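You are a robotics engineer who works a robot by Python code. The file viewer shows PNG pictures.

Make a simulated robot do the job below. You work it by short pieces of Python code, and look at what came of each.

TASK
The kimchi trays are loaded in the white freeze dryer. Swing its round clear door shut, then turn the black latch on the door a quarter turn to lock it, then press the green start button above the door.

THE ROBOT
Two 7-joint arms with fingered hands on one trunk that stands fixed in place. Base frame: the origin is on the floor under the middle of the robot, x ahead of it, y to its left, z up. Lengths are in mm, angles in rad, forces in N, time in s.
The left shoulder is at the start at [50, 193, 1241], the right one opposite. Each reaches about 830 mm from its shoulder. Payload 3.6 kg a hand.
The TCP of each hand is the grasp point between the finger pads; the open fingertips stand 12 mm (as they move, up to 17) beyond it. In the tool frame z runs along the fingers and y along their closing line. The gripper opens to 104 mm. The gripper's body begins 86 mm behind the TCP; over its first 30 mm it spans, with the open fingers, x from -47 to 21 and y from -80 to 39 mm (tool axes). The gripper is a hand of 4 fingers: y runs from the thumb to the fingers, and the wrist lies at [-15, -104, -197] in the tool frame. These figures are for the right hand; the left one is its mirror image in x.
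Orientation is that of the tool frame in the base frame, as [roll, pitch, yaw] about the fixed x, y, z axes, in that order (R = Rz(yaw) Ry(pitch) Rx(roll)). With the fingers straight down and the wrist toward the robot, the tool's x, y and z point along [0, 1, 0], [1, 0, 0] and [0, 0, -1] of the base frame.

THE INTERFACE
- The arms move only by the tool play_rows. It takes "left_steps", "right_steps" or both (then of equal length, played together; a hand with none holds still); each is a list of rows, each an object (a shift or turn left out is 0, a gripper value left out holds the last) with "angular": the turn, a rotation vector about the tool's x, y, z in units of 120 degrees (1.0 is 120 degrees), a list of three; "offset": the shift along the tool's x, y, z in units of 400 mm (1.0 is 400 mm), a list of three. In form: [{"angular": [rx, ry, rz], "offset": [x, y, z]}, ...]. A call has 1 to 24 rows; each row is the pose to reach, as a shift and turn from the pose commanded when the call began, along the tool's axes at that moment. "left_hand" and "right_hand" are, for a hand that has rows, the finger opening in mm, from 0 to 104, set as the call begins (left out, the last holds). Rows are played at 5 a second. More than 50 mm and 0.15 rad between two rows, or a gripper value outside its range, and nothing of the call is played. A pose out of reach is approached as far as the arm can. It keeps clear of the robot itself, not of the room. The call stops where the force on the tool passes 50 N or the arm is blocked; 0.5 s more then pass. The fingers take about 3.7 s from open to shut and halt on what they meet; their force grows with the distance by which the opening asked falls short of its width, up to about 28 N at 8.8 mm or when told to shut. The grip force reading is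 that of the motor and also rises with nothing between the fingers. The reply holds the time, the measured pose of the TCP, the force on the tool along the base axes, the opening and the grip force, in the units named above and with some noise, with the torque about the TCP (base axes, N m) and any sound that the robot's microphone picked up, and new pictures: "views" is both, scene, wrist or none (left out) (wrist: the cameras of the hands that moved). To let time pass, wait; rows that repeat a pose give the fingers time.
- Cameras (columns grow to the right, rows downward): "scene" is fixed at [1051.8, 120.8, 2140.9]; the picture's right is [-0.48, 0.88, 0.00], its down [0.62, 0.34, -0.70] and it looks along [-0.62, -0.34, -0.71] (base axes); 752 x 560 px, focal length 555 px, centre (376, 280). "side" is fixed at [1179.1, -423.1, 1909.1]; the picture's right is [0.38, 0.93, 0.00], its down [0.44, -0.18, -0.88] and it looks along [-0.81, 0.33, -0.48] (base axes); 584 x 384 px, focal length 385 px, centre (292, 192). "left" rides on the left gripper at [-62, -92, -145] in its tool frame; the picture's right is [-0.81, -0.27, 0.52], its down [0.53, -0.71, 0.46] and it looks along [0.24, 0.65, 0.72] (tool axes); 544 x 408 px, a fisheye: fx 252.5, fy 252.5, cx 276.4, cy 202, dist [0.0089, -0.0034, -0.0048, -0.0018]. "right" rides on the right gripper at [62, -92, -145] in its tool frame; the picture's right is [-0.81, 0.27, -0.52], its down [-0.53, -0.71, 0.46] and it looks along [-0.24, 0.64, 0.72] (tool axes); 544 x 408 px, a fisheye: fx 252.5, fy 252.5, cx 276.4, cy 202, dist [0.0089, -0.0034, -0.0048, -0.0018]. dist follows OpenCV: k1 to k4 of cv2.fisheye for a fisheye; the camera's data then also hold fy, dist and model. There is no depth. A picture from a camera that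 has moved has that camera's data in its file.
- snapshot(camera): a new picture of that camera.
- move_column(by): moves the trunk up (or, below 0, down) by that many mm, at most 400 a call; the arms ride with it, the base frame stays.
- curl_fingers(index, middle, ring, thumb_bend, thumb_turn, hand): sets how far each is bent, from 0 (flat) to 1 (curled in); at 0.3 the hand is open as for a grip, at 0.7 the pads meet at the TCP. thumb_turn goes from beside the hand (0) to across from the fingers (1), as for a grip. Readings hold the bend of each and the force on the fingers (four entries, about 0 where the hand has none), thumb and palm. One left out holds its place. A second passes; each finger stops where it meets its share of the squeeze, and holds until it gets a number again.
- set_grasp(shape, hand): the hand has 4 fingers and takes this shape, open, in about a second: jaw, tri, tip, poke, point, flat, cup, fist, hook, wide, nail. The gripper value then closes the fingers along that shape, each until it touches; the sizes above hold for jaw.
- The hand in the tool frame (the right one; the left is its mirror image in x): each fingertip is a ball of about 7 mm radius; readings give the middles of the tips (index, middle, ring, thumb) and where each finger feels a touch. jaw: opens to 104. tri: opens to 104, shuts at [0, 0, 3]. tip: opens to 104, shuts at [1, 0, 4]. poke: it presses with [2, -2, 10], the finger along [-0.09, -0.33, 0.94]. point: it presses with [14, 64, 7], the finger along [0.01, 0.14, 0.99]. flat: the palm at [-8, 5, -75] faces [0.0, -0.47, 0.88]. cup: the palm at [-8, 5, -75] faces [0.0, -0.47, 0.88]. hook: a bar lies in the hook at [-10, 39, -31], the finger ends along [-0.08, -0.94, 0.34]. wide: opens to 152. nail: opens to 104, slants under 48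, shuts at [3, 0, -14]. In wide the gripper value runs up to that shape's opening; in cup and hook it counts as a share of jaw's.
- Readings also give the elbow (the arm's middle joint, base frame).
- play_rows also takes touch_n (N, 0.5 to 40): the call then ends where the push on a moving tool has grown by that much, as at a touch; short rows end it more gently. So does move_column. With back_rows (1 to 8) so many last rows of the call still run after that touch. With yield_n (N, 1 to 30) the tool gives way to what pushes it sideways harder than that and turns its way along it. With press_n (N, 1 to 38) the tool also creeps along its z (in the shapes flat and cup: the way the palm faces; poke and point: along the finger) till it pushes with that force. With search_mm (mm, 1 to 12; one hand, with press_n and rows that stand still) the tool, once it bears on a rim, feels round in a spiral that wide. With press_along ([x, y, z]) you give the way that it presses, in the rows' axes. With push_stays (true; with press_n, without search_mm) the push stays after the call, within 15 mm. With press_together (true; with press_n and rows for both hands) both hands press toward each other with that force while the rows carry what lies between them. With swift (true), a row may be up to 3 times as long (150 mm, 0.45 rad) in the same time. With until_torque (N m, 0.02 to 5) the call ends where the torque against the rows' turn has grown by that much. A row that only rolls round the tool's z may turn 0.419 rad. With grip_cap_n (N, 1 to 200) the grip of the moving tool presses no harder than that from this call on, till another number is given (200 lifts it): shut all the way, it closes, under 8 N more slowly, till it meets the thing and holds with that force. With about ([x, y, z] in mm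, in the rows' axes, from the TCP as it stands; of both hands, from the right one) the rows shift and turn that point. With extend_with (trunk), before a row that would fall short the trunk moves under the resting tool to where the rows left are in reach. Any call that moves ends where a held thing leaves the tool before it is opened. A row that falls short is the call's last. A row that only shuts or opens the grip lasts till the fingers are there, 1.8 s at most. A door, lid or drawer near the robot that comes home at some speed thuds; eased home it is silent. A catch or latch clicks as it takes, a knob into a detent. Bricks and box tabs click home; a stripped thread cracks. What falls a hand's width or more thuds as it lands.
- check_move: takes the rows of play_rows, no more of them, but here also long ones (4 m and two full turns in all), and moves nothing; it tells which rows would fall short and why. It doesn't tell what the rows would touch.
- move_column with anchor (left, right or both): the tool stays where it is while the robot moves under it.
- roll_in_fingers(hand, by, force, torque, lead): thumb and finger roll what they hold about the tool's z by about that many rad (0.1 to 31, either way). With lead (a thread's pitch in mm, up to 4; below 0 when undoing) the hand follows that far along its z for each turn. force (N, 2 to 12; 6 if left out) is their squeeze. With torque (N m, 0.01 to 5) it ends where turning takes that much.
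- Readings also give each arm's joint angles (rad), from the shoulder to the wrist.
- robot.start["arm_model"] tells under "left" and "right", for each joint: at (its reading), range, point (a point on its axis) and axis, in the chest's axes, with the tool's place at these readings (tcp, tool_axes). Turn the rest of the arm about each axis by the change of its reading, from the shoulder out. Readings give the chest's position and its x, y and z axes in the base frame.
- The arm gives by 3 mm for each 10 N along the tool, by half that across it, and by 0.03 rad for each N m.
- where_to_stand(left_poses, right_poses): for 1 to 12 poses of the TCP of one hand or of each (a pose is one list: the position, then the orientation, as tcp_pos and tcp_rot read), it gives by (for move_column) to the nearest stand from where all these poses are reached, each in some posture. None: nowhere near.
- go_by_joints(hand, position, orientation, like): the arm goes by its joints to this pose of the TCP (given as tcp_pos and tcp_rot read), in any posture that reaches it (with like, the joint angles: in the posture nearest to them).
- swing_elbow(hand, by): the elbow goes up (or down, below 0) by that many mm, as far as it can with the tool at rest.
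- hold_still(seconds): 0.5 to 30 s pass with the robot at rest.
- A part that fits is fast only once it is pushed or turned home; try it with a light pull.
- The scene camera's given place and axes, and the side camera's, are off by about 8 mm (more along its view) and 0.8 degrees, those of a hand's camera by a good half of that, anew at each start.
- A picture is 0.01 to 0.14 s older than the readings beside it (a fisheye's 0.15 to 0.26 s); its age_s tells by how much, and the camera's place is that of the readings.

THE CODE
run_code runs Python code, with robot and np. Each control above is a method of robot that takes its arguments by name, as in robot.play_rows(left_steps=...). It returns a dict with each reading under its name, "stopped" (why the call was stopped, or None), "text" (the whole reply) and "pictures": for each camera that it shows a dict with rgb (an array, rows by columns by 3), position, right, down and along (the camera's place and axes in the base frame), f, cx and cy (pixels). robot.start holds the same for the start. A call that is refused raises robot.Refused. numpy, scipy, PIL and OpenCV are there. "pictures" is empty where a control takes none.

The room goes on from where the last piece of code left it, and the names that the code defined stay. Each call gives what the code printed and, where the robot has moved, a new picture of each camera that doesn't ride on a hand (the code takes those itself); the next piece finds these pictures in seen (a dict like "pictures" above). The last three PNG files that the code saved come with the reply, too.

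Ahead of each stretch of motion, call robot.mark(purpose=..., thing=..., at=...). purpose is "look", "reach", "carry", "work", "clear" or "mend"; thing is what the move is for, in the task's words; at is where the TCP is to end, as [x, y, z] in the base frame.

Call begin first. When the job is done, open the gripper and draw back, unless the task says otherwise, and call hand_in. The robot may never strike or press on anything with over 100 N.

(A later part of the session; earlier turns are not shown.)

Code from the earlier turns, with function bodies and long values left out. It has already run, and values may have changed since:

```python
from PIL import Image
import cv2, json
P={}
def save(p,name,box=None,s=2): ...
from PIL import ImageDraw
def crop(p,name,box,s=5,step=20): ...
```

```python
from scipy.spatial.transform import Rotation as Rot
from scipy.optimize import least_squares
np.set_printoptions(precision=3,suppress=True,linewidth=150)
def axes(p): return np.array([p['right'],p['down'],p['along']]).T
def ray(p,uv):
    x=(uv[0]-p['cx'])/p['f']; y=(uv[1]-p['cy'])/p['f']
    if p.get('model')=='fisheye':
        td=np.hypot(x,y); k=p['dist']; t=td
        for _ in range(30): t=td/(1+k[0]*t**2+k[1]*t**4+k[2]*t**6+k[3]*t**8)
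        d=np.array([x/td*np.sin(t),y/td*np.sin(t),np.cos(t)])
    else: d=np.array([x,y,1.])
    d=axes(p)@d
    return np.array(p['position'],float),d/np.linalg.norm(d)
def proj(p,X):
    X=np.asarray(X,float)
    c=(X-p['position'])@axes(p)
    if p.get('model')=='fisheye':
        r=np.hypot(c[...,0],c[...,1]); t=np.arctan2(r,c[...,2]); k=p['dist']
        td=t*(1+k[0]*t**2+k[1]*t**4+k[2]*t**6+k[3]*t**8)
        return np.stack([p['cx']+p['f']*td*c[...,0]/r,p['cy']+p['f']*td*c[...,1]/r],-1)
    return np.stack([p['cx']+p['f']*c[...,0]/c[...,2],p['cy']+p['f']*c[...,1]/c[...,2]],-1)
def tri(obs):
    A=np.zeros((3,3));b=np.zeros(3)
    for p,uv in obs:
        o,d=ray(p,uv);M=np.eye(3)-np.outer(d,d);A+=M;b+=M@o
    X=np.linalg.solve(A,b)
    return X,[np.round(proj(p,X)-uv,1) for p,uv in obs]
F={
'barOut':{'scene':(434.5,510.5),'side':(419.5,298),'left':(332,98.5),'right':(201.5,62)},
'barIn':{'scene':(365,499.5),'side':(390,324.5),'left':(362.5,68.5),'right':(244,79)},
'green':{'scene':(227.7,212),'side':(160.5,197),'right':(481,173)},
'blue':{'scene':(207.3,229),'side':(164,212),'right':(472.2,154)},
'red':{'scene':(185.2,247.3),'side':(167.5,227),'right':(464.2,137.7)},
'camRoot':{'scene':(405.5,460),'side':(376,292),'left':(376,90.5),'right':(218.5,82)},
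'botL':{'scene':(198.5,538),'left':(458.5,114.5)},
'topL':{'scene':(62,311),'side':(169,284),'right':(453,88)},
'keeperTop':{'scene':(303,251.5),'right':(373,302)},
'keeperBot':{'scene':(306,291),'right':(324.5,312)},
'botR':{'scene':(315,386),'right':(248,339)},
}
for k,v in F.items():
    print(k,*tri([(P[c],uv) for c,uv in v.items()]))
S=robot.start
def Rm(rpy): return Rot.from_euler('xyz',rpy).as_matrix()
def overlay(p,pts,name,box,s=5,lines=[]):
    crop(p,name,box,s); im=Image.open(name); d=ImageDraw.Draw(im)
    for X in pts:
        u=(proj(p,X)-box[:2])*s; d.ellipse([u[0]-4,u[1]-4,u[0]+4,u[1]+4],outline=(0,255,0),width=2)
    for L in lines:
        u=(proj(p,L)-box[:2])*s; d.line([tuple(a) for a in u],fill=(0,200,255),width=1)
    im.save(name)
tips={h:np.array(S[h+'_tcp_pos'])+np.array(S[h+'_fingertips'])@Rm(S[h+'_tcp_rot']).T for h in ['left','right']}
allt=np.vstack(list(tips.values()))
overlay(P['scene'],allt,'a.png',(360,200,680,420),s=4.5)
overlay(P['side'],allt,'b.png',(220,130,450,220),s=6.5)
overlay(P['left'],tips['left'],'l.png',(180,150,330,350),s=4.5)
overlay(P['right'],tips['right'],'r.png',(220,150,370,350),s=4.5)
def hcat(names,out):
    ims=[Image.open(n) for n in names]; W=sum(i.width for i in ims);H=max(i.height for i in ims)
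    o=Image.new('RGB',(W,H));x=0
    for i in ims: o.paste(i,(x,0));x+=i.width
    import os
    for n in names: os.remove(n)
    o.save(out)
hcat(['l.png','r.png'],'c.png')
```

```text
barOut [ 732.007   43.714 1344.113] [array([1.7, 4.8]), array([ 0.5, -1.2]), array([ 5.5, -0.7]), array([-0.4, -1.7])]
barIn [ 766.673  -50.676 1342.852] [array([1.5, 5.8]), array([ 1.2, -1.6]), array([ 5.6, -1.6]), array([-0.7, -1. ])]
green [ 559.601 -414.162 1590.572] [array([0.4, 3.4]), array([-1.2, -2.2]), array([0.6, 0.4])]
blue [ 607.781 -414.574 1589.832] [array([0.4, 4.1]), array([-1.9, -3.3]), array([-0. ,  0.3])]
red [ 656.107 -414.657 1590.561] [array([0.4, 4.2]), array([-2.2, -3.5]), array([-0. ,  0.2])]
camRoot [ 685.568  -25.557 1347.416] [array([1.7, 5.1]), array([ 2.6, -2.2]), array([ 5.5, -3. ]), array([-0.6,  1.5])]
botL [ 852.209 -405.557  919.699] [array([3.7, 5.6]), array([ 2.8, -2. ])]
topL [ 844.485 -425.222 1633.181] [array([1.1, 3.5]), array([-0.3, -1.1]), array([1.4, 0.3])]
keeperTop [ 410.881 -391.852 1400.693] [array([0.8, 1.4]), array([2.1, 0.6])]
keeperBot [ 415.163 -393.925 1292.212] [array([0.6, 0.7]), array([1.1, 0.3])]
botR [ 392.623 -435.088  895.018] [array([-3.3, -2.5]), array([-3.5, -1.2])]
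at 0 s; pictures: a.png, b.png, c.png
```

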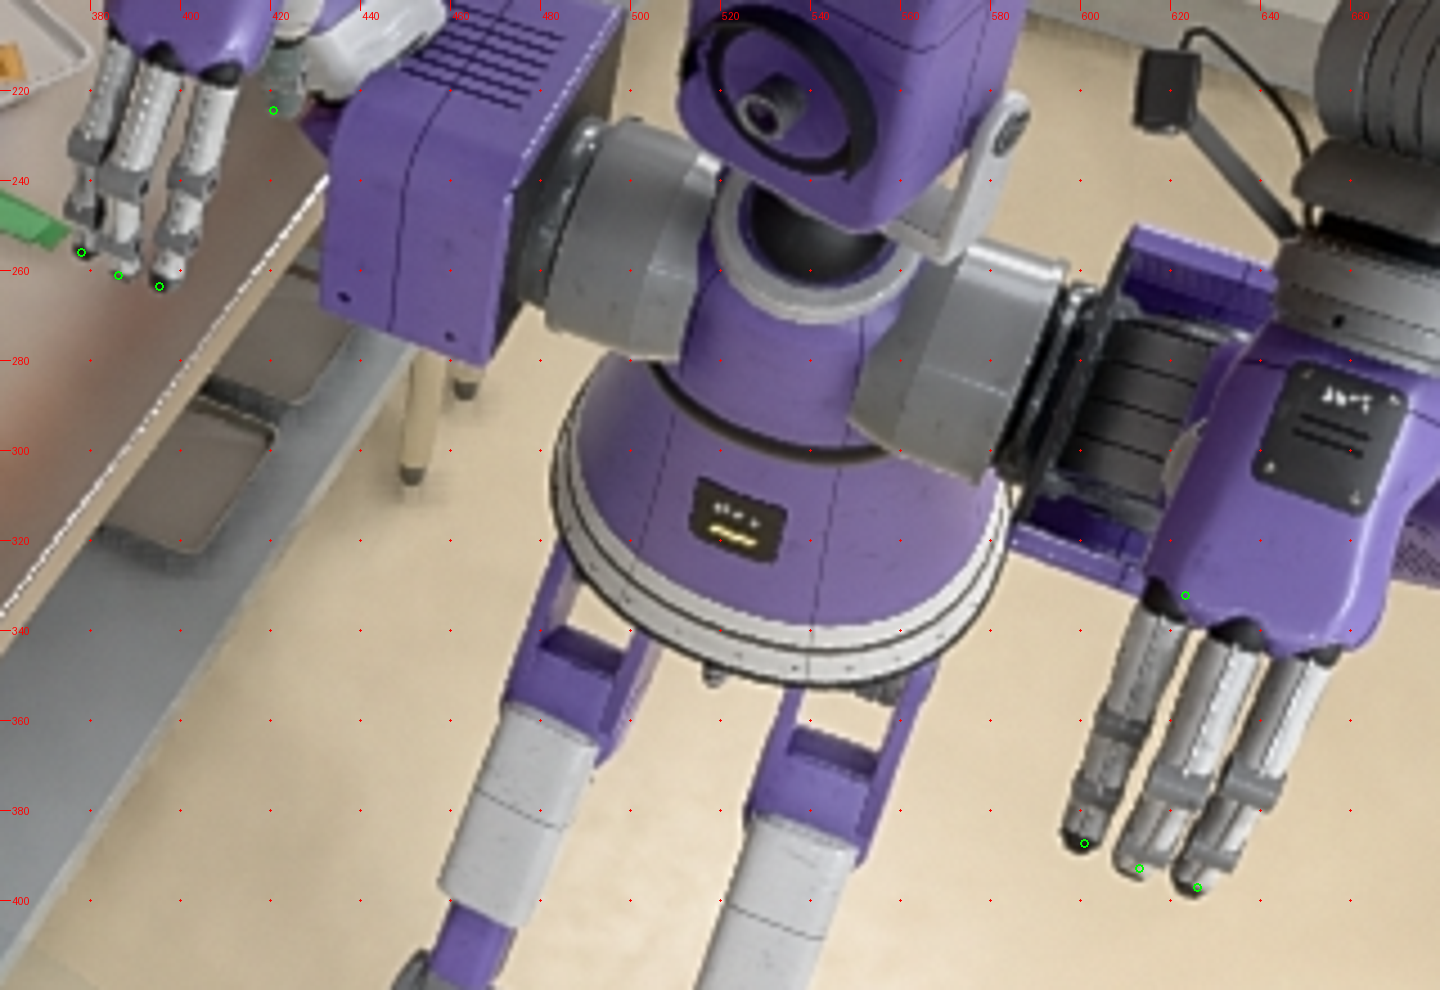

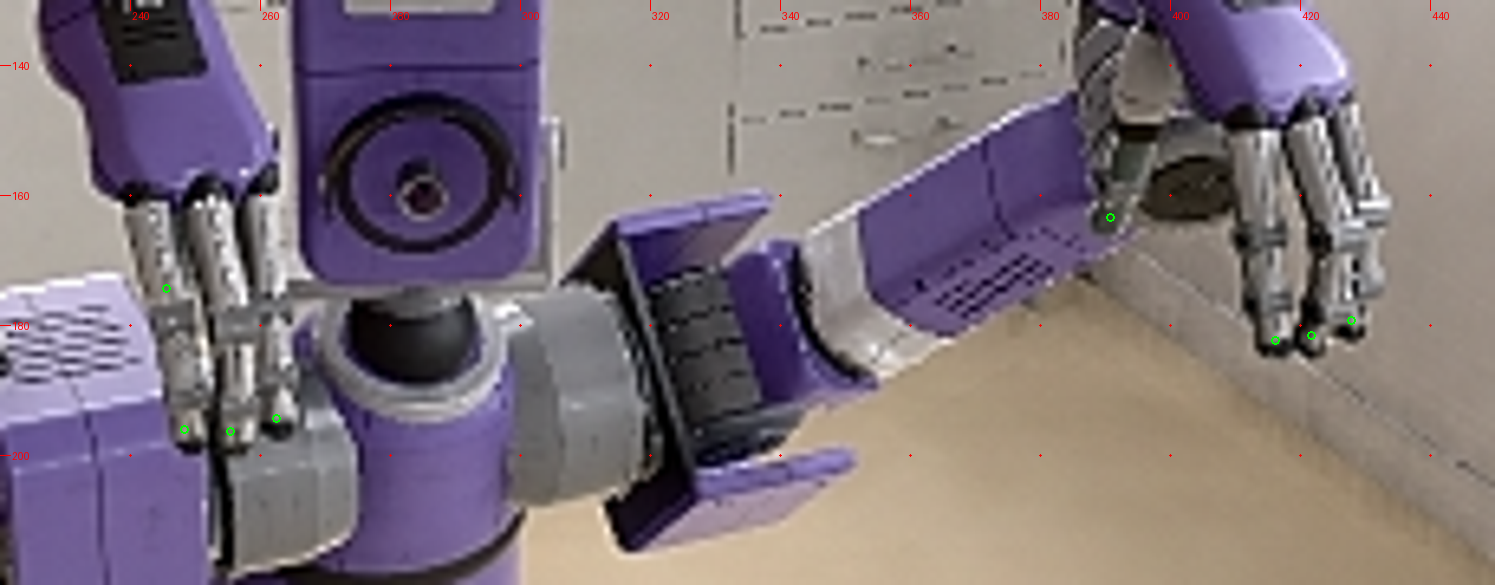

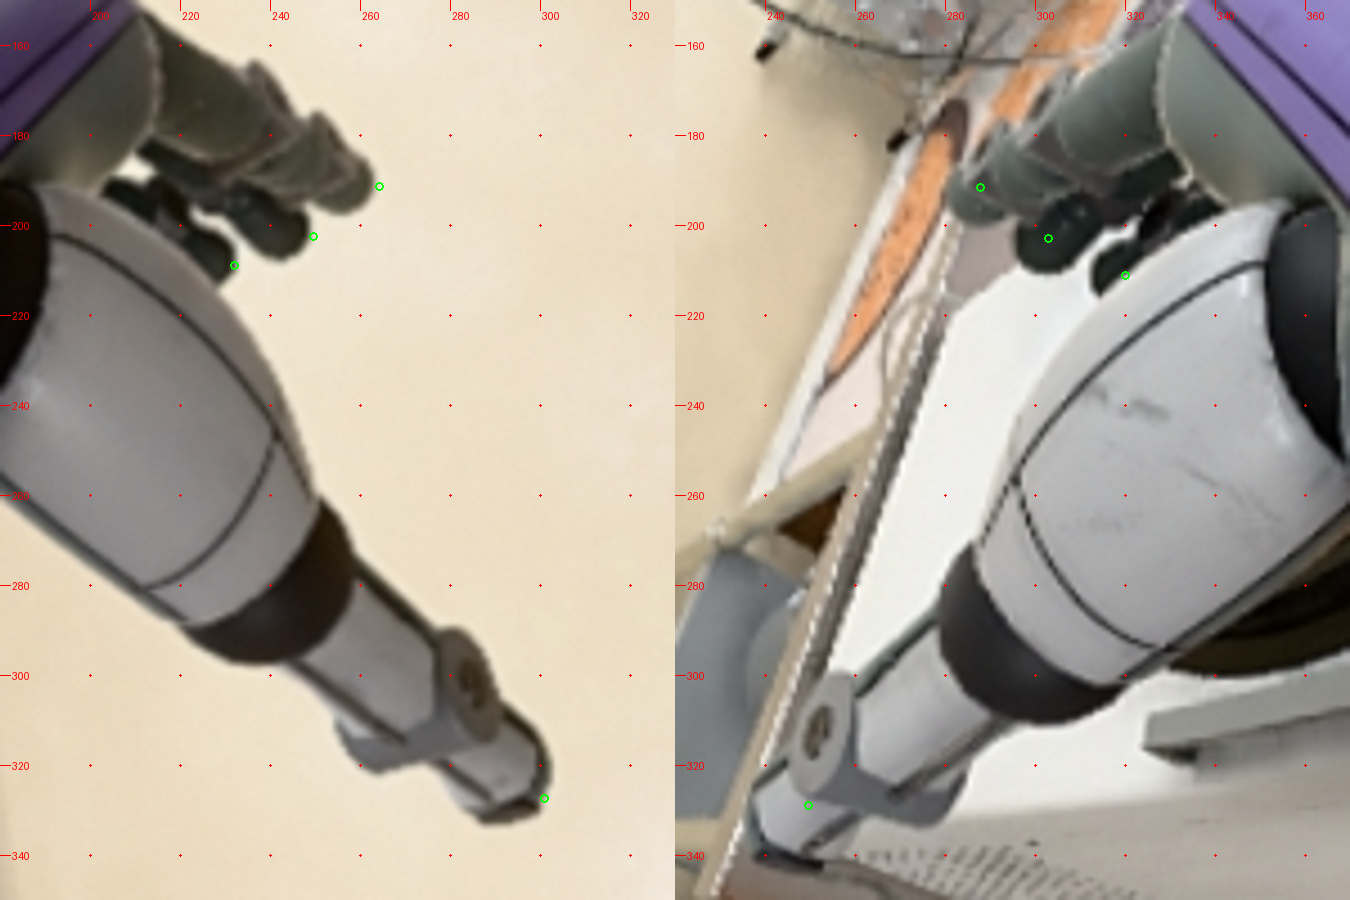

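```python
tipobs={'scene':[('right',2,(378.3,254.5)),('right',1,(387.3,259.5)),('right',0,(396,262)),('left',0,(600.3,385.8)),('left',1,(611.5,391)),('left',2,(625,395.3))],
'side':[('right',2,(249.2,196.8)),('right',1,(256,197.2)),('right',0,(263,194.8)),('left',0,(416.2,182.2)),('left',1,(421.7,182.2)),('left',2,(427.8,179.5)),('left',3,(390.5,163))],
'left':[('left',0,(255.5,190.5)),('left',1,(241.5,200.5)),('left',2,(225,207)),('left',3,(291,322))],
'right':[('right',0,(287.5,193)),('right',1,(302.5,204)),('right',2,(319.5,210.5)),('right',3,(248.5,331))]}
def unc(L,o,s): return np.array(L)/s+o
rim={'scene':unc([(250,290),(290,225),(400,168),(560,148),(700,158),(850,188),(1000,232),(1150,305),(1270,395),(400,520),(550,603),(700,657),(850,695),(1020,710),(1180,692)],(110,360),4.5),
'side':unc([(580,985),(660,845),(760,705),(900,550),(1040,455),(1150,420),(1230,455),(1272,560),(1235,780),(1160,930),(1080,1055)],(140,170),5),
'left':unc([(245,50),(228,200),(232,350),(270,520),(340,640),(420,705),(490,720),(600,670),(700,540),(755,380),(775,220)],(310,0),6),
'right':unc([(300,252),(400,183),(520,133),(680,107),(830,122),(1100,320),(1170,480),(1155,600),(740,888),(600,888),(450,857),(320,785),(220,675),(180,550),(192,430)],(180,15),6)}
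cams=['scene','side','left','right']
def adj(p,v):
    q=dict(p); A=axes(p)@Rot.from_rotvec(v[3:]).as_matrix()
    q['position']=p['position']+axes(p)@v[:3]; q['right'],q['down'],q['along']=A.T
    return q
F2={k:v for k,v in F.items() if k not in['botR']}
F2['green']={k:v for k,v in F['green'].items()}
F2['wheel1']={'left':(354.5,139),'right':(240,161.5)}
F2['wheel2']={'left':(383.8,121.5),'right':(269.3,181)}
names=list(F2)
X0=np.array([tri([(P[c],uv) for c,uv in F2[k].items()])[0] for k in names]);print(X0[-2:])
def res(x):
    C={c:adj(P[c],x[6*i:6*i+6]) for i,c in enumerate(cams)}
    r=[]
    for i,c in enumerate(cams):
        k=1 if i<2 else .6
        r+=list(x[6*i:6*i+3]/(np.array([5,5,8])*k))+list(x[6*i+3:6*i+6]/(0.009*k))
        for h,j,uv in tipobs[c]: r+=list((proj(C[c],tips[h][j])-uv)/1.5)
    cx,cy,cz,Rr,ang=x[24:29]; cen=np.array([cx,cy,cz]); u=np.array([np.cos(ang),np.sin(ang),0])
    th=np.linspace(0,2*np.pi,721); circ=cen+Rr*(np.outer(np.cos(th),u)+np.outer(np.sin(th),[0,0,1]))
    for c in cams:
        pc=proj(C[c],circ)
        for uv in rim[c]:
            j=np.argmin(np.linalg.norm((pc[1:]+pc[:-1])/2-uv,axis=1)); t=pc[j+1]-pc[j]; t/=np.linalg.norm(t); e=uv-pc[j]
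            r.append((t[0]*e[1]-t[1]*e[0])/1.0)
    X=dict(zip(names,x[29:].reshape(-1,3)))
    for k in names:
        for c,uv in F2[k].items(): r+=list((proj(C[c],X[k])-uv)/(2 if k in['topL','camRoot','keeperTop','keeperBot'] else 1))
    r.append((X['barOut'][2]-cz)/1);r.append((X['barIn'][2]-cz)/1)
    r.append((X['green'][2]-X['red'][2])/.5)
    n=np.array([u[1],-u[0],0]); r.append((X['barOut']-X['barIn'])@n/1)
    return np.array(r)
x0=np.r_[np.zeros(24),770,-190,1345,190,np.radians(110),X0.ravel()]
sol=least_squares(res,x0,loss='soft_l1',x_scale=np.r_[np.tile([5,5,5,.01,.01,.01],4),5,5,5,5,.01,np.ones(X0.size)*5])
x=sol.x;print(x[:24].reshape(4,6));print(x[24:28],np.degrees(x[28]),sol.cost)
X=dict(zip(names,x[29:].reshape(-1,3)))
CV={c:x[6*i:6*i+6] for i,c in enumerate(cams)}
C={c:adj(P[c],CV[c]) for c in cams}
for k in names: print(k,X[k],[np.round(proj(C[c],X[k])-uv,1) for c,uv in F2[k].items()])
def onplane(p,uv,n,d):
    o,r=ray(p,uv); n=np.array(n,float); return o+r*(d-o@n)/(r@n)
crop(P['scene'],'a.png',(115,385,215,480),s=10,step=10)
crop(P['left'],'l.png',(410,0,480,60),s=10,step=10)
crop(P['right'],'r.png',(335,105,405,165),s=10,step=10)
hcat(['l.png','r.png'],'b.png')
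```

```text
[[2020.831 -226.702 -127.767]
 [2054.066 -584.127 -170.12 ]]
[[-1.251  5.402 -2.378 -0.     0.    -0.008]
 [-0.515 -3.269 -2.664 -0.001 -0.001  0.002]
 [ 3.795  1.423 -6.117  0.001  0.018  0.002]
 [ 0.623 -1.277 -0.705 -0.002 -0.002 -0.003]]
[ 775.826 -183.38  1341.715  187.561] 109.67912050183148 22.21585727640644
barOut [ 730.776   42.187 1341.854] [array([-0.4,  0.1]), array([-0.4,  0.1]), array([-0.4,  0.6]), array([-0. , -0.3])]
barIn [ 764.835  -52.683 1341.43 ] [array([-0.2, -0.1]), array([ 0.1, -0.7]), array([-0.2, -0.4]), array([-0.1,  0.4])]
green [ 563.337 -414.457 1591.069] [array([ 0.2, -0.1]), array([-0.1,  0.4]), array([ 0.2, -0.1])]
blue [ 611.52  -414.634 1590.377] [array([0.1, 0.4]), array([-0.6, -0.6]), array([-0.3, -0.1])]
red [ 659.904 -414.462 1591.055] [array([0.1, 0.3]), array([-0.5, -0.5]), array([-0.3, -0.2])]
camRoot [ 683.136  -27.957 1344.517] [array([0. , 0.1]), array([ 1.3, -0.8]), array([-0.2, -1.1]), array([-0.3,  3.8])]
botL [ 849.479 -420.34   900.776] [array([-0.2, -0.2]), array([-0.5,  0.3])]
topL [ 847.702 -425.236 1634.705] [array([-0. , -2.7]), array([1.6, 2.2]), array([2. , 0.2])]
keeperTop [ 414.134 -393.558 1396.743] [array([0.2, 0.3]), array([0.2, 0.1])]
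keeperBot [ 417.859 -395.806 1287.059] [array([-0.2, -0.2]), array([-0.2, -0.1])]
wheel1 [1755.242 -210.338  124.802] [array([0.1, 0.3]), array([ 0.2, -0.2])]
wheel2 [1764.866 -509.656  108.153] [array([-0.2, -0.5]), array([-0.4,  0.3])]
at 0 s; pictures: a.png, b.png
```

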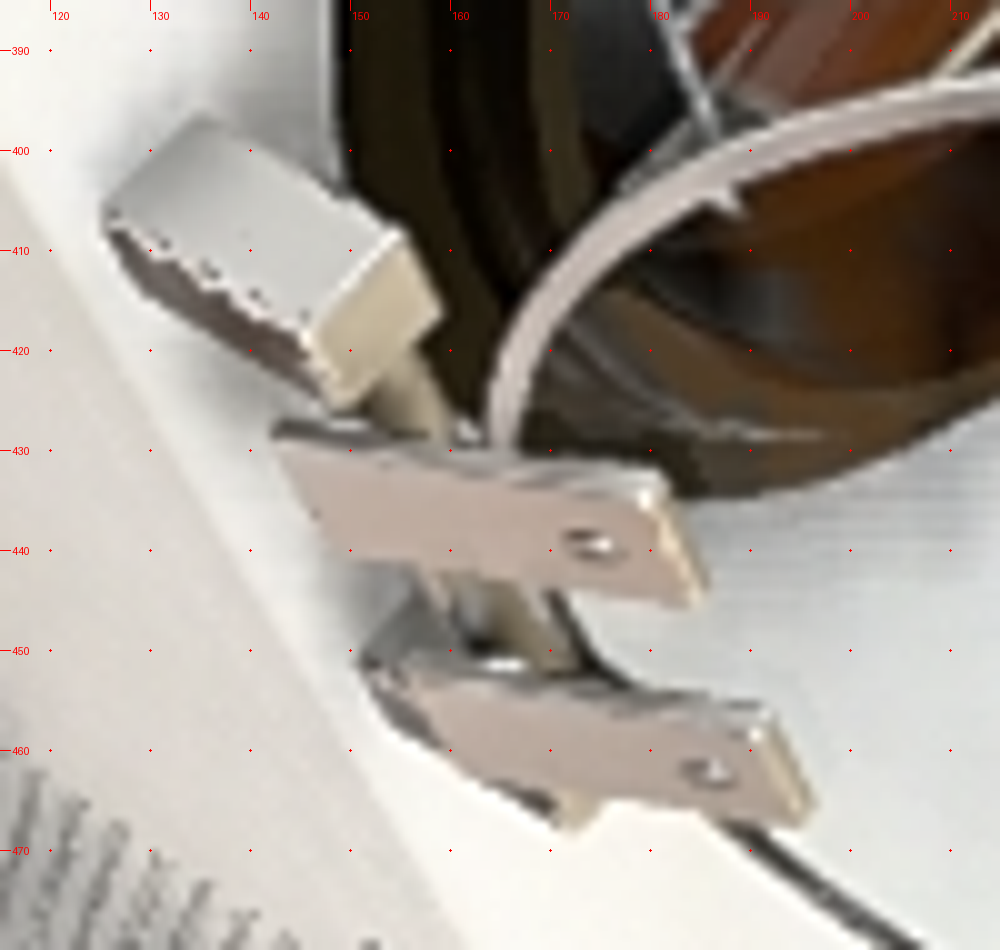

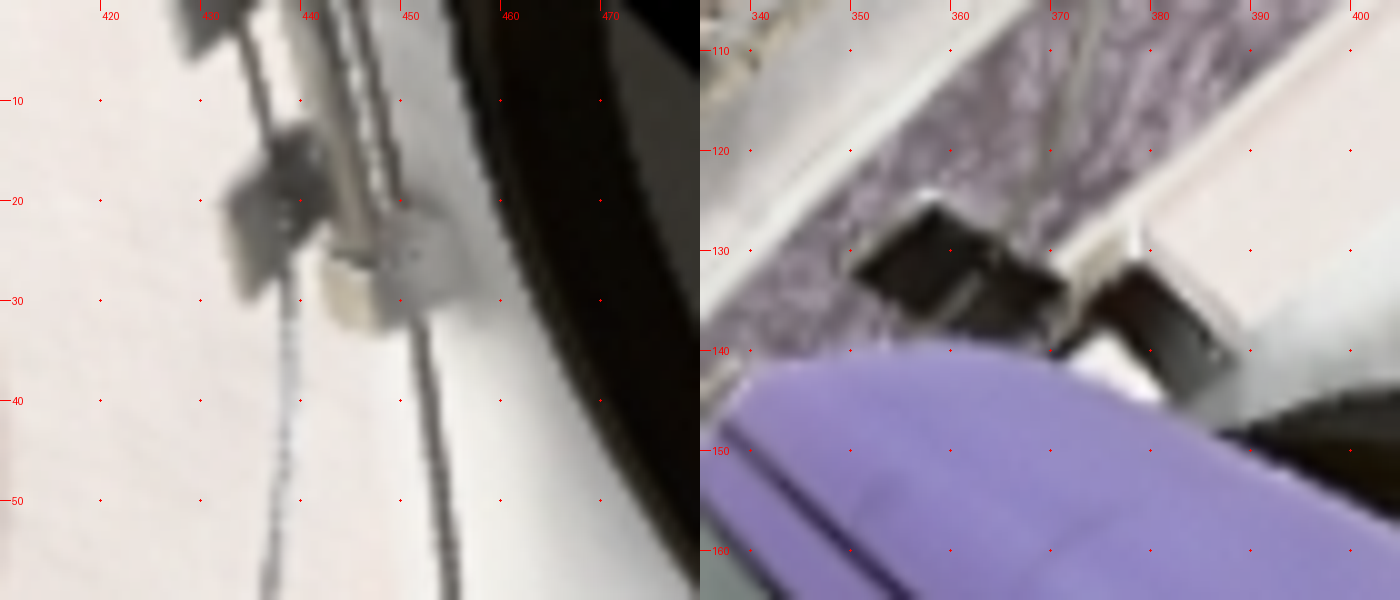

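```python
def vline(obs):
    A=[];b=[]
    for p,uv in obs:
        o,d=ray(p,uv); n=np.array([d[1],-d[0]]);n/=np.linalg.norm(n);A.append(n);b.append(n@o[:2])
    s=np.linalg.lstsq(np.array(A),np.array(b),rcond=None)[0]; return s,np.array(A)@s-b
print('pin',vline([(C['scene'],(154.5,422)),(C['scene'],(168.5,450)),(C['left'],(441,2)),(C['left'],(445.7,24))]))
print('block top corner',tri([(C['scene'],(155,408)),(C['right'],(378.5,130.5))]), tri([(C['scene'],(135.5,396.5)),(C['right'],(388.5,140.5))]))
for uv in [(125,406),(135.5,396.5),(315,386),(198.5,538),(284,141),(291,188),(293,253),(297,289)]: print(uv,onplane(C['scene'],uv,[0,1,0],-420))
for uv in [(125,406),(135.5,396.5),(155,408),(145.5,418)]: print(uv,onplane(C['scene'],uv,[0,0,1],1415))
cen=x[24:27];ang=x[28];RD=x[27]
bar0=(X['barOut']+X['barIn'])/2
H=np.r_[vline([(C['scene'],(154.5,422)),(C['scene'],(168.5,450)),(C['left'],(441,2)),(C['left'],(445.7,24))])[0],cen[2]]
Rz=lambda a: Rot.from_euler('z',a).as_matrix()
sw=np.pi-ang
for k,v in dict(cen=cen,bar=bar0,cam=X['camRoot']).items(): print(k,H+Rz(sw)@(v-H))
th=np.linspace(0,2*np.pi,100)
cc=H+Rz(sw)@(cen-H)
ring=lambda c,r: c+r*np.c_[np.cos(th),0*th,np.sin(th)]
L=[ring(np.array([cc[0],-420,cc[2]]),185),ring(np.array([cc[0],-395,cc[2]]),180),np.array([H+[0,0,70],H-[0,0,70]])]
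overlay(C['scene'],[H+Rz(sw)@(X['camRoot']-H),H+Rz(sw)@(bar0-H)],'a.png',(110,220,380,480),s=4.5,lines=L)
overlay(C['right'],[H+Rz(sw)@(X['camRoot']-H)],'b.png',(280,110,460,340),s=4.5,lines=L)
overlay(C['side'],[H+Rz(sw)@(X['camRoot']-H),H+Rz(sw)@(bar0-H)],'c.png',(140,170,260,384),s=4.5,lines=L)
```

```text
pin (array([ 834.069, -381.277]), array([-0.593,  0.593,  0.016, -0.017]))
block top corner (array([ 826.124, -374.589, 1420.435]), [array([-0., -0.]), array([-0.,  0.])]) (array([ 826.002, -413.602, 1420.09 ]), [array([0.4, 0.5]), array([0.4, 0.1])])
(125, 406) [ 843.596 -420.    1414.772]
(135.5, 396.5) [ 823.402 -420.    1413.092]
(315, 386) [ 398.145 -420.     888.687]
(198.5, 538) [ 849.553 -420.     900.332]
(284, 141) [ 397.683 -420.    1628.96 ]
(291, 188) [ 394.731 -420.    1528.859]
(293, 253) [ 413.984 -420.    1381.466]
(297, 289) [ 416.913 -420.    1279.267]
(125, 406) [ 843.663 -419.829 1415.   ]
(135.5, 396.5) [ 824.017 -418.574 1415.   ]
(155, 408) [ 824.39  -378.295 1415.   ]
(145.5, 418) [ 843.607 -378.188 1415.   ]
cen [ 628.117 -369.477 1341.715]
bar [ 450.953 -335.874 1341.642]
cam [ 450.558 -404.414 1344.517]
at 0 s; pictures: a.png, b.png, c.png
```

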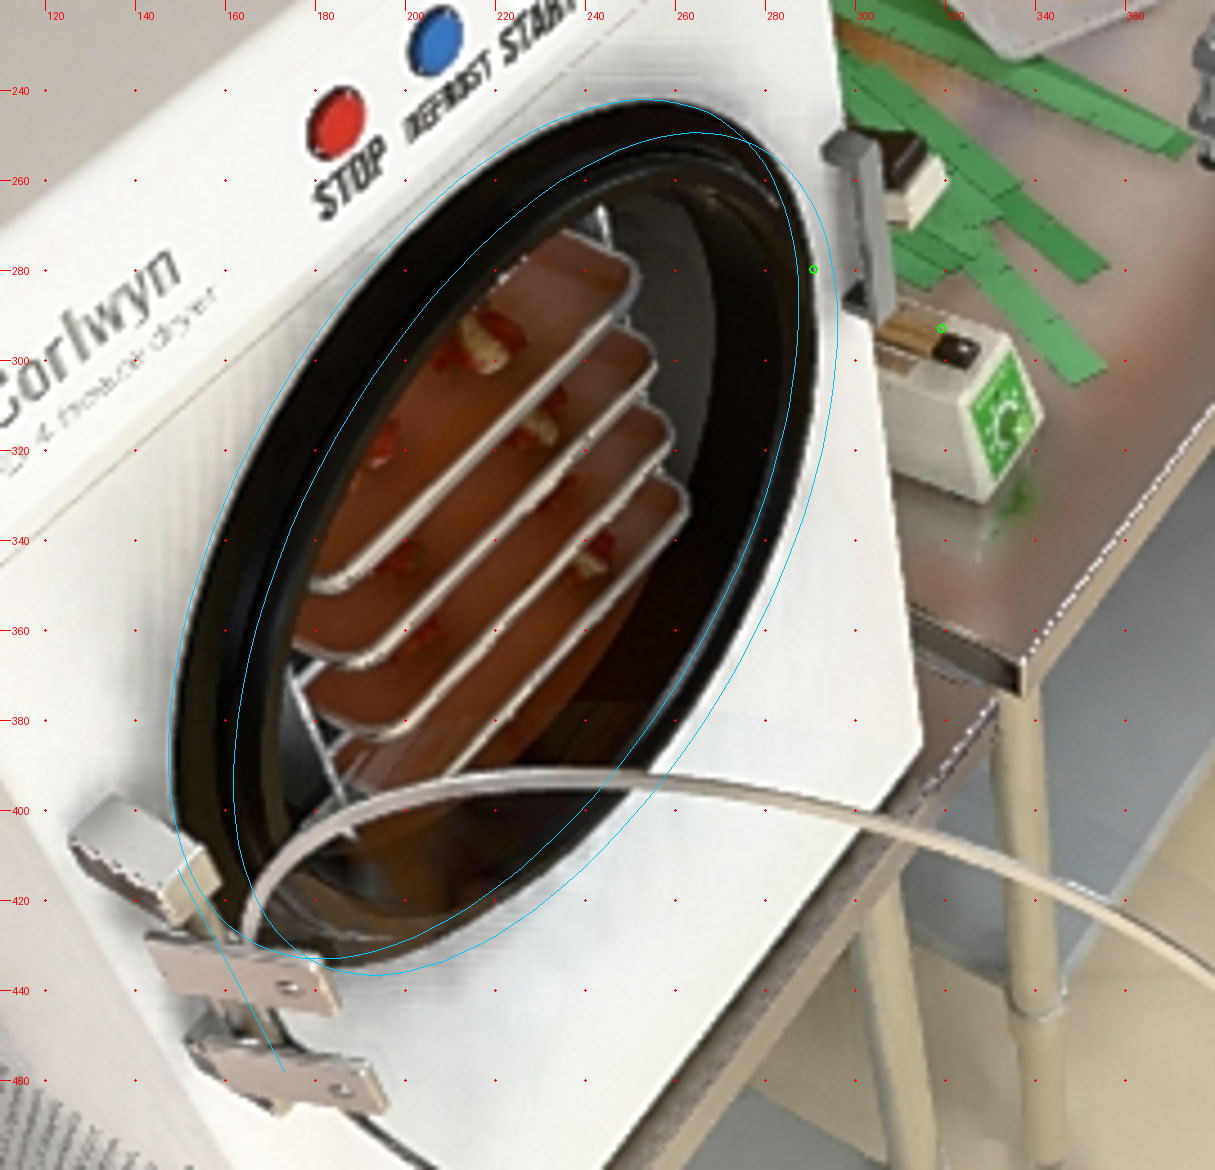

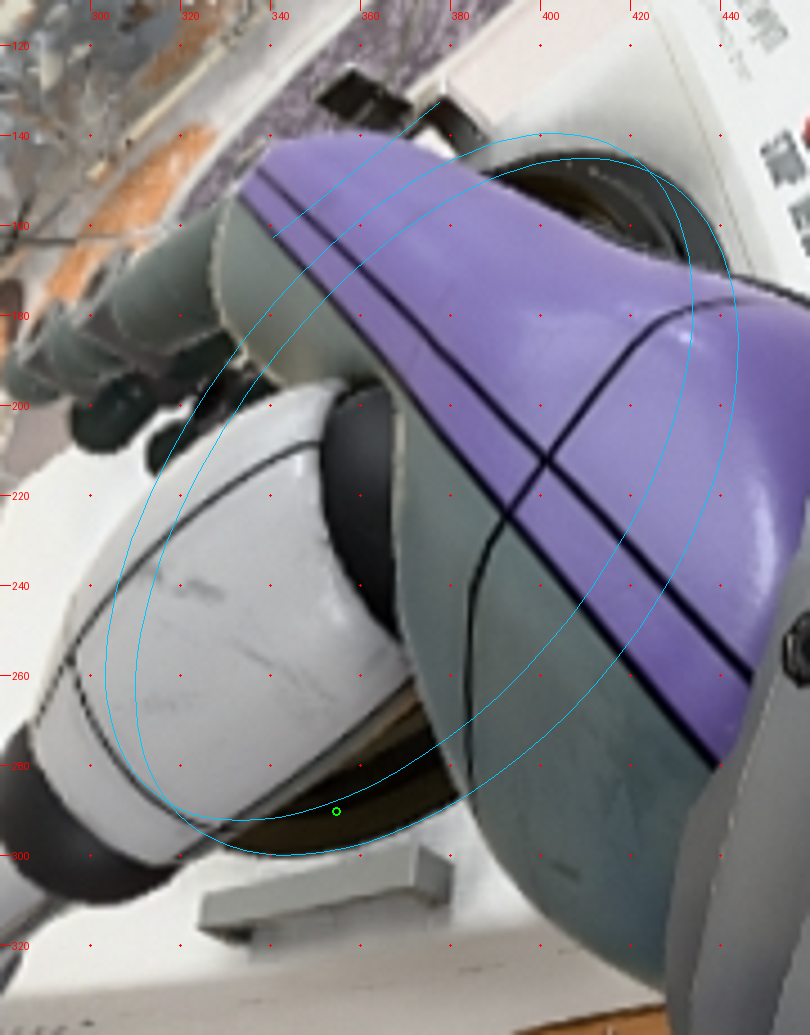

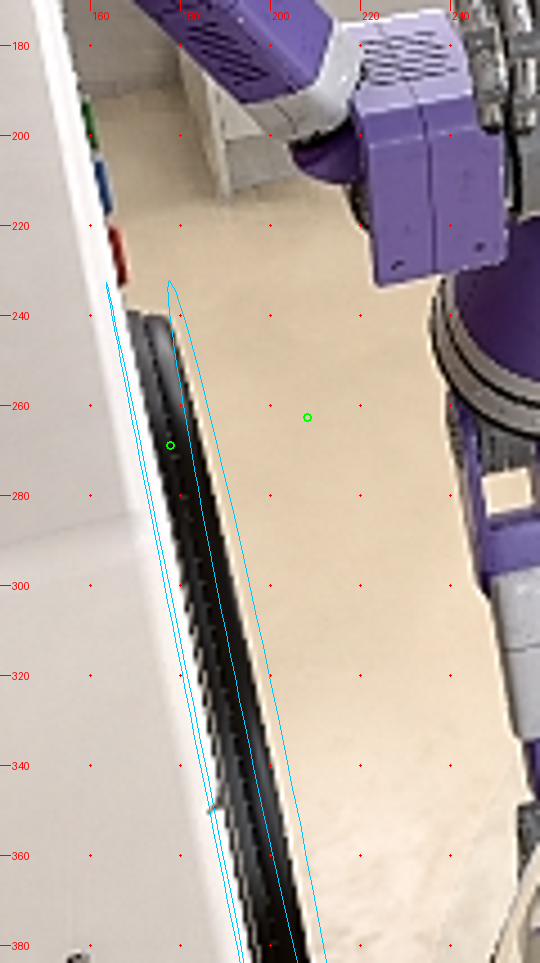

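```python
from scipy.spatial.transform import Slerp
H=np.array([834,-383,cen[2]])
u0=np.array([np.cos(ang),np.sin(ang),0]); n0=np.array([u0[1],-u0[0],0]); EZ=np.array([0,0,1.])
r_l=(bar0-H)@u0; n_face=(cen-H)@n0+2; n_bar=(bar0-H)@n0; r_c=(cen-H)@u0
print(r_l,n_face,n_bar,r_c)
def dframe(op):  # op: opening angle
    a=np.pi-op; u=np.array([np.cos(a),np.sin(a),0]); return u,np.array([u[1],-u[0],0])
def Rhand(h,roll):
    h=np.radians(h); z=np.array([np.cos(h),np.sin(h),0]); xx=np.array([0,0,-1.]); y=np.cross(z,xx)
    return np.c_[xx,y,z]@Rz(np.radians(roll))
TL=np.array(S['left_fingertips'])
def push_pose(op,h,roll,gap=0,s=42,dz=-62):
    u,n=dframe(op); R=Rhand(h,roll)
    t=TL[:3]@R.T
    p=H+u*(r_l-s)+EZ*dz-t[1]
    dmin=((p+t-H)@n).min()
    return p+n*(n_face+7+gap-dmin),R
cmd={h:(np.array(S[h+'_tcp_pos'],float),Rm(S[h+'_tcp_rot'])) for h in ['left','right']}
def rows(h,poses):
    p0,R0=cmd[h]
    return [{'offset':(R0.T@(p-p0)/400).tolist(),'angular':(Rot.from_matrix(R0.T@R).as_rotvec()/np.radians(120)).tolist()} for p,R in poses]
def steps(h,poses):
    L=[cmd[h]]+list(poses)
    return np.array([(np.linalg.norm(a[0]-b[0]),Rot.from_matrix(a[1].T@b[1]).magnitude()) for a,b in zip(L,L[1:])])
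op0=sw
print(Rhand(270,90))
barC=H+dframe(0)[0]*r_l+dframe(0)[1]*n_bar; print(barC)
pre=push_pose(op0,270,25,gap=12); print(pre)
test=[(pre[0]+[-10,110,20],pre[1]),pre]
for f in np.linspace(0,1,7): test.append(push_pose(op0*(1-f),270,25+65*f))
e=test[-1]
test+=[(e[0]+[0,65,0],e[1]),(barC+[0,40,0],e[1]),(barC,e[1])]
for rl in [60,30,0,-10]: test.append((barC,Rhand(270,rl)))
test.append((barC+[0,100,0],Rhand(270,0)))
for t in test: print(t[0])
print(robot.check_move(left_steps=rows('left',test))['text'])
```

```text
384.71521678366827 14.445807095778147 46.04900334178834 207.55112866028918
[[ 1.  0. -0.]
 [-0. -0. -1.]
 [-0.  1.  0.]]
[ 449.285 -336.951 1341.715]
(array([ 698.463,  -42.726, 1264.786]), array([[ 0.423,  0.906, -0.   ],
       [-0.   , -0.   , -1.   ],
       [-0.906,  0.423,  0.   ]]))
[ 688.463   67.274 1284.786]
[ 698.463  -42.726 1264.786]
[ 687.164  -46.767 1264.786]
[ 626.683  -70.987 1254.187]
[ 573.321 -108.342 1244.498]
[ 529.706 -157.943 1236.064]
[ 498.386 -218.073 1229.186]
[ 481.495 -286.129 1224.109]
[ 480.385 -357.454 1221.015]
[ 480.385 -292.454 1221.015]
[ 449.285 -296.951 1341.715]
[ 449.285 -336.951 1341.715]
[ 449.285 -336.951 1341.715]
[ 449.285 -336.951 1341.715]
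[ 449.285 -336.951 1341.715]
[ 449.285 -336.951 1341.715]
[ 449.285 -236.951 1341.715]
left hand would fall short: row 1, 2, 3, 4, 5, 6, 7, 8, 9, 10, 11, 12, 13, 14, 15, 16 (row 1: joint 7 at its end (1 is at the shoulder); short by 7.0 mm and 0.035 rad; another posture of the arm reaches the last pose; with extend_with the robot looks for a place from which the rows are in reach)
left fingertips at the last pose, as now bent (base frame): [[507.0, -241.0, 1346.0], [508.0, -242.0, 1329.0], [509.0, -238.0, 1312.0], [390.0, -240.0, 1340.0]]
at 0 s; pictures: scene, side
```

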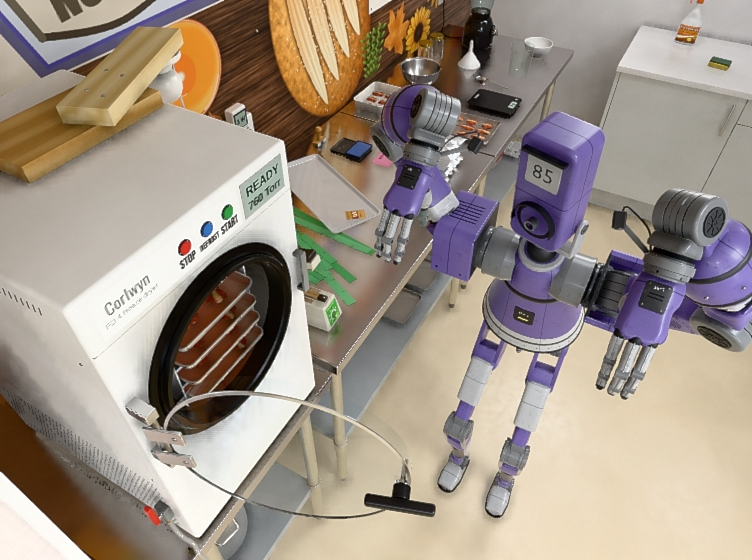

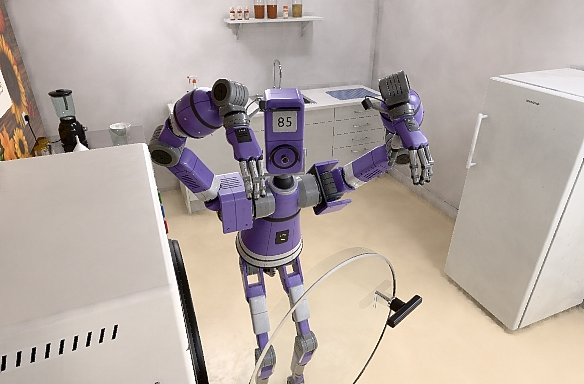

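```python
AM=S['arm_model']; chp=np.array(S['chest position']); chR=np.array(S['chest axes']).T
def rv(a,t):
    K=np.array([[0,-a[2],a[1]],[a[2],0,-a[0]],[-a[1],a[0],0]]); return np.eye(3)+np.sin(t)*K+(1-np.cos(t))*K@K
MM={h:dict(ax=[np.array(a)/np.linalg.norm(a) for a in AM[h]['axis']],pt=np.array(AM[h]['point']),at=np.array(AM[h]['at']),rg=np.array(AM[h]['range']),tcp=np.array(AM[h]['tcp']),TA=Rot.from_matrix(np.array(AM[h]['tool_axes']).T).as_matrix()) for h in AM}
def fk(h,q):
    m=MM[h];R=chR.copy();t=chp.copy();pts=[];ax=[]
    for i in range(7):
        pts.append(R@m['pt'][i]+t);ax.append(R@m['ax'][i])
        Ri=rv(m['ax'][i],q[i]-m['at'][i]); t=t+R@(m['pt'][i]-Ri@m['pt'][i]); R=R@Ri
    return R@m['tcp']+t,R@m['TA'],np.array(pts),np.array(ax)
def ik(h,p,R,q,it=60,marg=0.03):
    q=np.array(q,float);rg=MM[h]['rg']
    for _ in range(it):
        pp,RR,pts,ax=fk(h,q)
        e=np.r_[(p-pp)/300,Rot.from_matrix(R@RR.T).as_rotvec()]
        if np.linalg.norm(e)<1e-3: break
        J=np.r_[np.cross(ax,pp-pts).T/300,ax.T]
        for _ in range(3):
            dq=J.T@np.linalg.solve(J@J.T+1e-3*np.eye(6),e)
            bl=((q<=rg[:,0]+marg)&(dq<0))|((q>=rg[:,1]-marg)&(dq>0))
            if not bl.any():break
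            J[:,bl]=0
        dq*=min(1,.4/(np.abs(dq).max()+1e-9)); q=np.clip(q+dq,rg[:,0]+marg,rg[:,1]-marg)
    return q,np.linalg.norm(e)
qL=np.array(S['left_joint angles']);qR=np.array(S['right_joint angles'])
print(fk('left',qL)[:3])
rng=np.random.default_rng(0)
def allsol(h,p,R,q0,N=60):
    out=[]
    for i in range(N):
        q,e=ik(h,p,R,q0 if i==0 else rng.uniform(*MM[h]['rg'].T))
        if e<2e-3 and all(np.abs(q-o).max()>.35 for o in out): out.append(q)
    return sorted(out,key=lambda q:np.linalg.norm(q-q0))
for q in allsol('left',*test[0],qL):
    qq=q;ok=[]
    for t in test:
        qq,e=ik('left',*t,qq);ok.append(int(e<3e-3))
    print(q,'elbow',fk('left',q)[2][3].round(),round(np.linalg.norm(q-qL),2),''.join(map(str,ok)),qq)
```

```text
(array([ 445.41 ,  192.48 , 1475.705]), array([[-0.   ,  1.   , -0.   ],
       [ 1.   ,  0.   , -0.002],
       [-0.002, -0.   , -1.   ]]), array([[  48.7  ,  124.4  , 1241.408],
       [  48.7  ,  192.4  , 1241.408],
       [ 103.067,  245.223, 1296.289],
       [ 234.11 ,  345.884, 1442.086],
       [ 278.296,  317.276, 1523.113],
       [ 341.006,  207.838, 1673.025],
       [ 374.086,  207.805, 1629.068]]))
[ 2.107  0.565 -2.017  0.987 -2.186 -0.767 -0.973] elbow [ 324.  337. 1277.] 3.37 11111111111110001 [ 1.401 -0.094 -0.757  1.949 -2.756  1.088 -1.125]
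[ 1.85   0.6   -1.447  0.986 -2.832 -0.627 -0.679] elbow [ 322.  345. 1222.] 3.55 11111111111110001 [ 1.401 -0.094 -0.757  1.949 -2.756  1.088 -1.125]
[ 1.432  0.1    0.091  0.987  1.565 -1.057  0.064] elbow [ 335.  226. 1118.] 5.43 11111111011111000 [ 2.937 -0.017 -2.331  1.933  2.832  0.732  1.408]
[ 1.47   0.34  -0.399  0.986  2.087 -0.803 -0.019] elbow [ 327.  286. 1132.] 5.46 11111111011111000 [ 2.937 -0.017 -2.331  1.933  2.832  0.732  1.408]
[ 1.547 -0.178  0.696  0.987  1.012 -1.368 -0.032] elbow [ 345.  155. 1145.] 5.47 11111111011111000 [ 2.937 -0.017 -2.331  1.933  2.832  0.732  1.408]
[ 2.019  0.592 -1.817  0.987  0.746  0.703  2.251] elbow [ 323.  343. 1258.] 5.51 11111111111111111 [ 1.403 -0.092 -0.759  1.949  0.386 -1.087  2.02 ]
[ 2.293 -0.145  2.53   0.986 -0.582 -1.548 -0.816] elbow [ 348.  164. 1329.] 5.6 11100000000000000 [ 2.282 -0.371  2.536  0.065 -1.203 -1.037  0.467]
[ 1.76   0.582 -1.245  0.986  0.046  0.613  2.604] elbow [ 322.  341. 1203.] 5.6 11111111111111111 [ 1.403 -0.092 -0.759  1.949  0.386 -1.087  2.02 ]
[ 1.637  0.53  -0.952  0.987  2.79  -0.631 -0.324] elbow [ 323.  330. 1175.] 5.66 11111111011111000 [ 2.937 -0.017 -2.331  1.933  2.832  0.732  1.408]
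[ 1.579  0.486 -0.792  0.986 -0.566  0.664  2.926] elbow [ 324.  320. 1161.] 5.8 11111111111111111 [ 1.403 -0.092 -0.759  1.949  0.386 -1.087  2.02 ]
[ 1.712 -0.301  1.134  0.985 -2.502  1.528  2.96 ] elbow [ 350.  125. 1186.] 6.18 10001111111111111 [ 1.403 -0.092 -0.759  1.949  0.386 -1.087  2.02 ]
[ 1.885 -0.342  1.522  0.987 -2.829  1.613  2.798] elbow [ 352.  115. 1228.] 6.23 10001111111111111 [ 1.403 -0.092 -0.759  1.949  0.386 -1.087  2.02 ]
[ 2.291 -0.147  2.526  0.986  2.563  1.549  2.327] elbow [ 348.  163. 1328.] 7.45 11100000000000000 [ 2.063 -0.371  2.536  0.065  2.339  1.006  2.972]
at 0 s; pictures: none, as the robot has not moved
```

```python
def margin(h,q): rg=MM[h]['rg']; return np.minimum(q-rg[:,0],rg[:,1]-q).min()
for rl in [90,45,0]:
    print('left roll',rl)
    for q in sorted(allsol('left',barC,Rhand(270,rl),qL),key=lambda q:(q[5]>0,q[2])): print('  ',q,fk('left',q)[2][3].round(),round(margin('left',q),2))
for rl in [0,-30]:
    print('door open, roll',rl)
    for q in sorted(allsol('left',*push_pose(op0,270,rl),qL),key=lambda q:(q[5]>0,q[2])): print('  ',q,fk('left',q)[2][3].round(),round(margin('left',q),2))
for rl in [90,0]:
    print('right roll',rl)
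    for q in sorted(allsol('right',barC,Rhand(270,rl),qR),key=lambda q:(q[5]>0,q[2])): print('  ',q,fk('right',q)[2][3].round(),round(margin('right',q),2))
```

```text
left roll 90
   [ 2.173 -0.158 -1.942  1.175 -1.507 -0.969 -2.746] [ 346.  116. 1303.] 0.24
   [ 1.857 -0.115 -1.475  1.175 -2.073 -0.636 -2.643] [ 355.  128. 1221.] 0.29
   [ 1.609 -0.187 -1.102  1.175 -2.823 -0.457 -2.234] [ 339.  109. 1158.] 0.04
   [ 1.466 -0.279 -0.868  1.175  2.832 -0.456 -1.823] [ 320.   85. 1126.] 0.03
   [ 1.369 -0.371 -0.692  1.175  2.403 -0.526 -1.564] [ 301.   62. 1109.] 0.03
   [ 2.267 -0.203 -2.088  1.174  1.783  1.079  0.414] [ 337.  105. 1326.] 0.2
   [ 1.859 -0.115 -1.476  1.175  1.07   0.637  0.497] [ 355.  128. 1221.] 0.29
   [ 1.547 -0.222 -1.002  1.174  0.055  0.443  1.08 ] [ 332.  100. 1143.] 0.18
   [ 1.423 -0.318 -0.79   1.174 -0.509  0.48   1.444] [ 312.   75. 1118.] 0.08
left roll 45
   [ 2.719 -0.371 -2.376  1.53  -0.426 -1.16  -2.237] [ 264.   60. 1427.] 0.03
   [ 2.271 -0.093 -1.883  1.53  -0.68  -0.859 -2.797] [ 342.  136. 1335.] 0.2
   [ 1.833 -0.059 -1.413  1.53  -0.712 -0.545  2.923] [ 357.  145. 1215.] 0.08
   [ 1.338 -0.285 -0.876  1.53   0.054 -0.3    1.488] [ 302.   83. 1093.] 0.12
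   [ 1.24  -0.371 -0.766  1.529  0.338 -0.327  1.05 ] [ 280.   60. 1077.] 0.03
   [ 2.242 -0.084 -1.852  1.53   2.451  0.838  0.312] [ 345.  138. 1328.] 0.32
   [ 1.732 -0.08  -1.306  1.53   2.474  0.475 -0.392] [ 353.  139. 1187.] 0.32
   [ 1.528 -0.161 -1.085  1.53   2.709  0.348 -0.896] [ 333.  117. 1134.] 0.15
   [ 1.241 -0.371 -0.766  1.53  -2.804  0.327 -2.09 ] [ 280.   60. 1077.] 0.03
left roll 0
   [ 2.83  -0.236 -2.165  1.637  0.007 -0.651 -2.005] [ 247.   96. 1464.] 0.14
   [ 2.501 -0.083 -1.849  1.637  0.166 -0.686 -2.631] [ 313.  139. 1401.] 0.32
   [ 1.674 -0.19  -1.05   1.637  0.258 -0.911  2.392] [ 344.  109. 1178.] 0.21
   [ 1.421 -0.371 -0.811  1.637  0.203 -0.986  2.001] [ 305.   59. 1120.] 0.03
door open, roll 0
   [ 2.305  0.401 -2.163  1.19  -1.974 -0.392 -0.712] [ 331.  292. 1334.] 0.4
   [ 2.087  0.48  -1.736  1.19  -2.828 -0.232 -0.156] [ 336.  311. 1281.] 0.03
   [ 1.964  0.485 -1.509  1.19   2.791 -0.234  0.357] [ 338.  312. 1252.] 0.07
   [ 1.606  0.335 -0.786  1.19   1.652 -0.559  0.974] [ 341.  276. 1164.] 0.74
   [ 1.44   0.035 -0.211  1.19   1.187 -0.923  0.892] [ 337.  197. 1119.] 0.44
   [ 1.441 -0.233  0.214  1.19   0.864 -1.171  0.719] [ 331.  126. 1122.] 0.17
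   [ 2.307  0.399 -2.169  1.189  1.175  0.395  2.428] [ 331.  291. 1335.] 0.4
   [ 2.197  0.452 -1.945  1.19   0.815  0.292  2.626] [ 334.  304. 1307.] 0.38
   [ 2.091  0.479 -1.743  1.189  0.332  0.233  2.972] [ 336.  311. 1282.] 0.03
   [ 2.01   0.486 -1.594  1.189 -0.107  0.224 -2.972] [ 337.  312. 1263.] 0.03
   [ 1.664  0.383 -0.92   1.189 -1.36   0.481 -2.191] [ 341.  287. 1179.] 0.78
   [ 1.487  0.171 -0.44   1.189 -1.778  0.775 -2.189] [ 339.  233. 1131.] 0.57
   [ 1.427 -0.11   0.017  1.189 -2.129  1.062 -2.334] [ 334.  159. 1116.] 0.29
door open, roll -30
   [ 2.483  0.195 -2.489  0.905 -2.512 -0.627  0.567] [ 325.  235. 1383.] 0.08
   [ 2.269  0.341 -1.878  0.906  2.832 -0.582  1.044] [ 338.  270. 1333.] 0.03
   [ 1.793  0.187 -0.63   0.906  1.449 -1.029  1.433] [ 359.  234. 1221.] 0.59
   [ 1.788 -0.339  0.609  0.906  0.346 -1.48   1.062] [ 349.  104. 1222.] 0.06
   [ 2.494 -0.34   2.532  0.906 -1.146 -1.188  0.382] [ 315.  104. 1381.] 0.03
   [ 2.108  0.358 -1.493  0.905 -0.825  0.671 -1.862] [ 346.  274. 1296.] 0.76
   [ 1.908  0.294 -0.994  0.907 -1.356  0.861 -1.718] [ 355.  259. 1250.] 0.7
   [ 1.715  0.007 -0.194  0.905 -2.082  1.231 -1.782] [ 360.  189. 1202.] 0.41
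   [ 2.488 -0.346  2.511  0.905  2.012  1.196 -2.755] [ 315.  103. 1379.] 0.05
right roll 90
   [ 1.404  0.639 -0.902  1.934 -1.46  -1.966  0.478] [ 286. -361. 1124.] 0.04
   [ 1.093  0.267 -0.399  1.933 -1.772 -1.468  0.501] [ 271. -264. 1033.] 0.54
   [ 0.996 -0.298  0.056  1.934 -2.279 -0.911  0.789] [ 249. -103. 1018.] 0.1
   [ 1.383  0.625 -0.874  1.934  1.666  1.943 -2.666] [ 285. -357. 1118.] 0.06
   [ 1.053  0.161 -0.304  1.934  1.29   1.351 -2.612] [ 267. -234. 1021.] 0.39
   [ 0.998 -0.324  0.076  1.934  0.831  0.89  -2.33 ] [ 248.  -96. 1020.] 0.08
right roll 0
   [ 1.365  0.301 -0.393  2.21  -0.841 -1.958 -1.265] [ 317. -274. 1102.] 0.05
   [ 1.242 -0.371  0.024  2.21  -1.195 -1.328 -1.644] [ 291.  -80. 1078.] 0.03
   [-0.104  2.534  0.698  2.21   0.884 -1.91   0.498] [ 189. -356. 1470.] 0.03
   [ 1.325  0.195 -0.316  2.21   2.222  1.866  1.795] [ 317. -244. 1088.] 0.14
   [ 1.242 -0.358  0.016  2.21   1.951  1.342  1.503] [ 293.  -84. 1077.] 0.04
   [-0.106  2.531  0.702  2.21  -2.259  1.913 -2.646] [ 189. -356. 1469.] 0.03
at 0 s; pictures: none, as the robot has not moved
```

```python
Ry=lambda a: Rot.from_euler('y',a).as_matrix()
Rx=lambda a: Rot.from_euler('x',a).as_matrix()
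def Rgrip(turn,tilt=0,h=270):  # tilt>0: fingers point a little downward at the grasp
    return Ry(np.radians(turn))@Rx(np.radians(tilt))@Rhand(h,90)
def variant(h0,r0,h1,r1,tilt=0,hg=270,dz=-62):
    pre=push_pose(op0,h0,r0,gap=12,dz=dz)
    T=[(pre[0]+[-10,110,20],pre[1]),pre]
    for f in np.linspace(0,1,7)[1:]: T.append(push_pose(op0*(1-f),h0+(h1-h0)*f,r0+(r1-r0)*f,dz=dz))
    e=T[-1]
    T+=[(e[0]+[0,65,0],e[1]),(barC+[0,40,0],Rgrip(0,tilt,hg)),(barC,Rgrip(0,tilt,hg))]
    for t in [30,60,95]: T.append((barC,Rgrip(t,tilt,hg)))
    T.append((barC+[0,150,0],Rgrip(90,tilt,hg)))
    return T
for v in [(270,0,270,0),(270,-15,270,-15),(270,-25,270,0),(265,-20,265,-20),(275,-15,265,0),(270,-15,270,-15,12),(270,-15,270,-15,-12),(270,-15,270,-15,0,280)]:
    print(v,robot.check_move(left_steps=rows('left',variant(*v)))['text'].split('\n')[0])
```

```text
(270, 0, 270, 0) every row is in reach
(270, -15, 270, -15) every row is in reach
(270, -25, 270, 0) every row is in reach
(265, -20, 265, -20) every row is in reach
(275, -15, 265, 0) every row is in reach
(270, -15, 270, -15, 12) every row is in reach
(270, -15, 270, -15, -12) every row is in reach
(270, -15, 270, -15, 0, 280) every row is in reach
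at 0 s; pictures: scene, side
```

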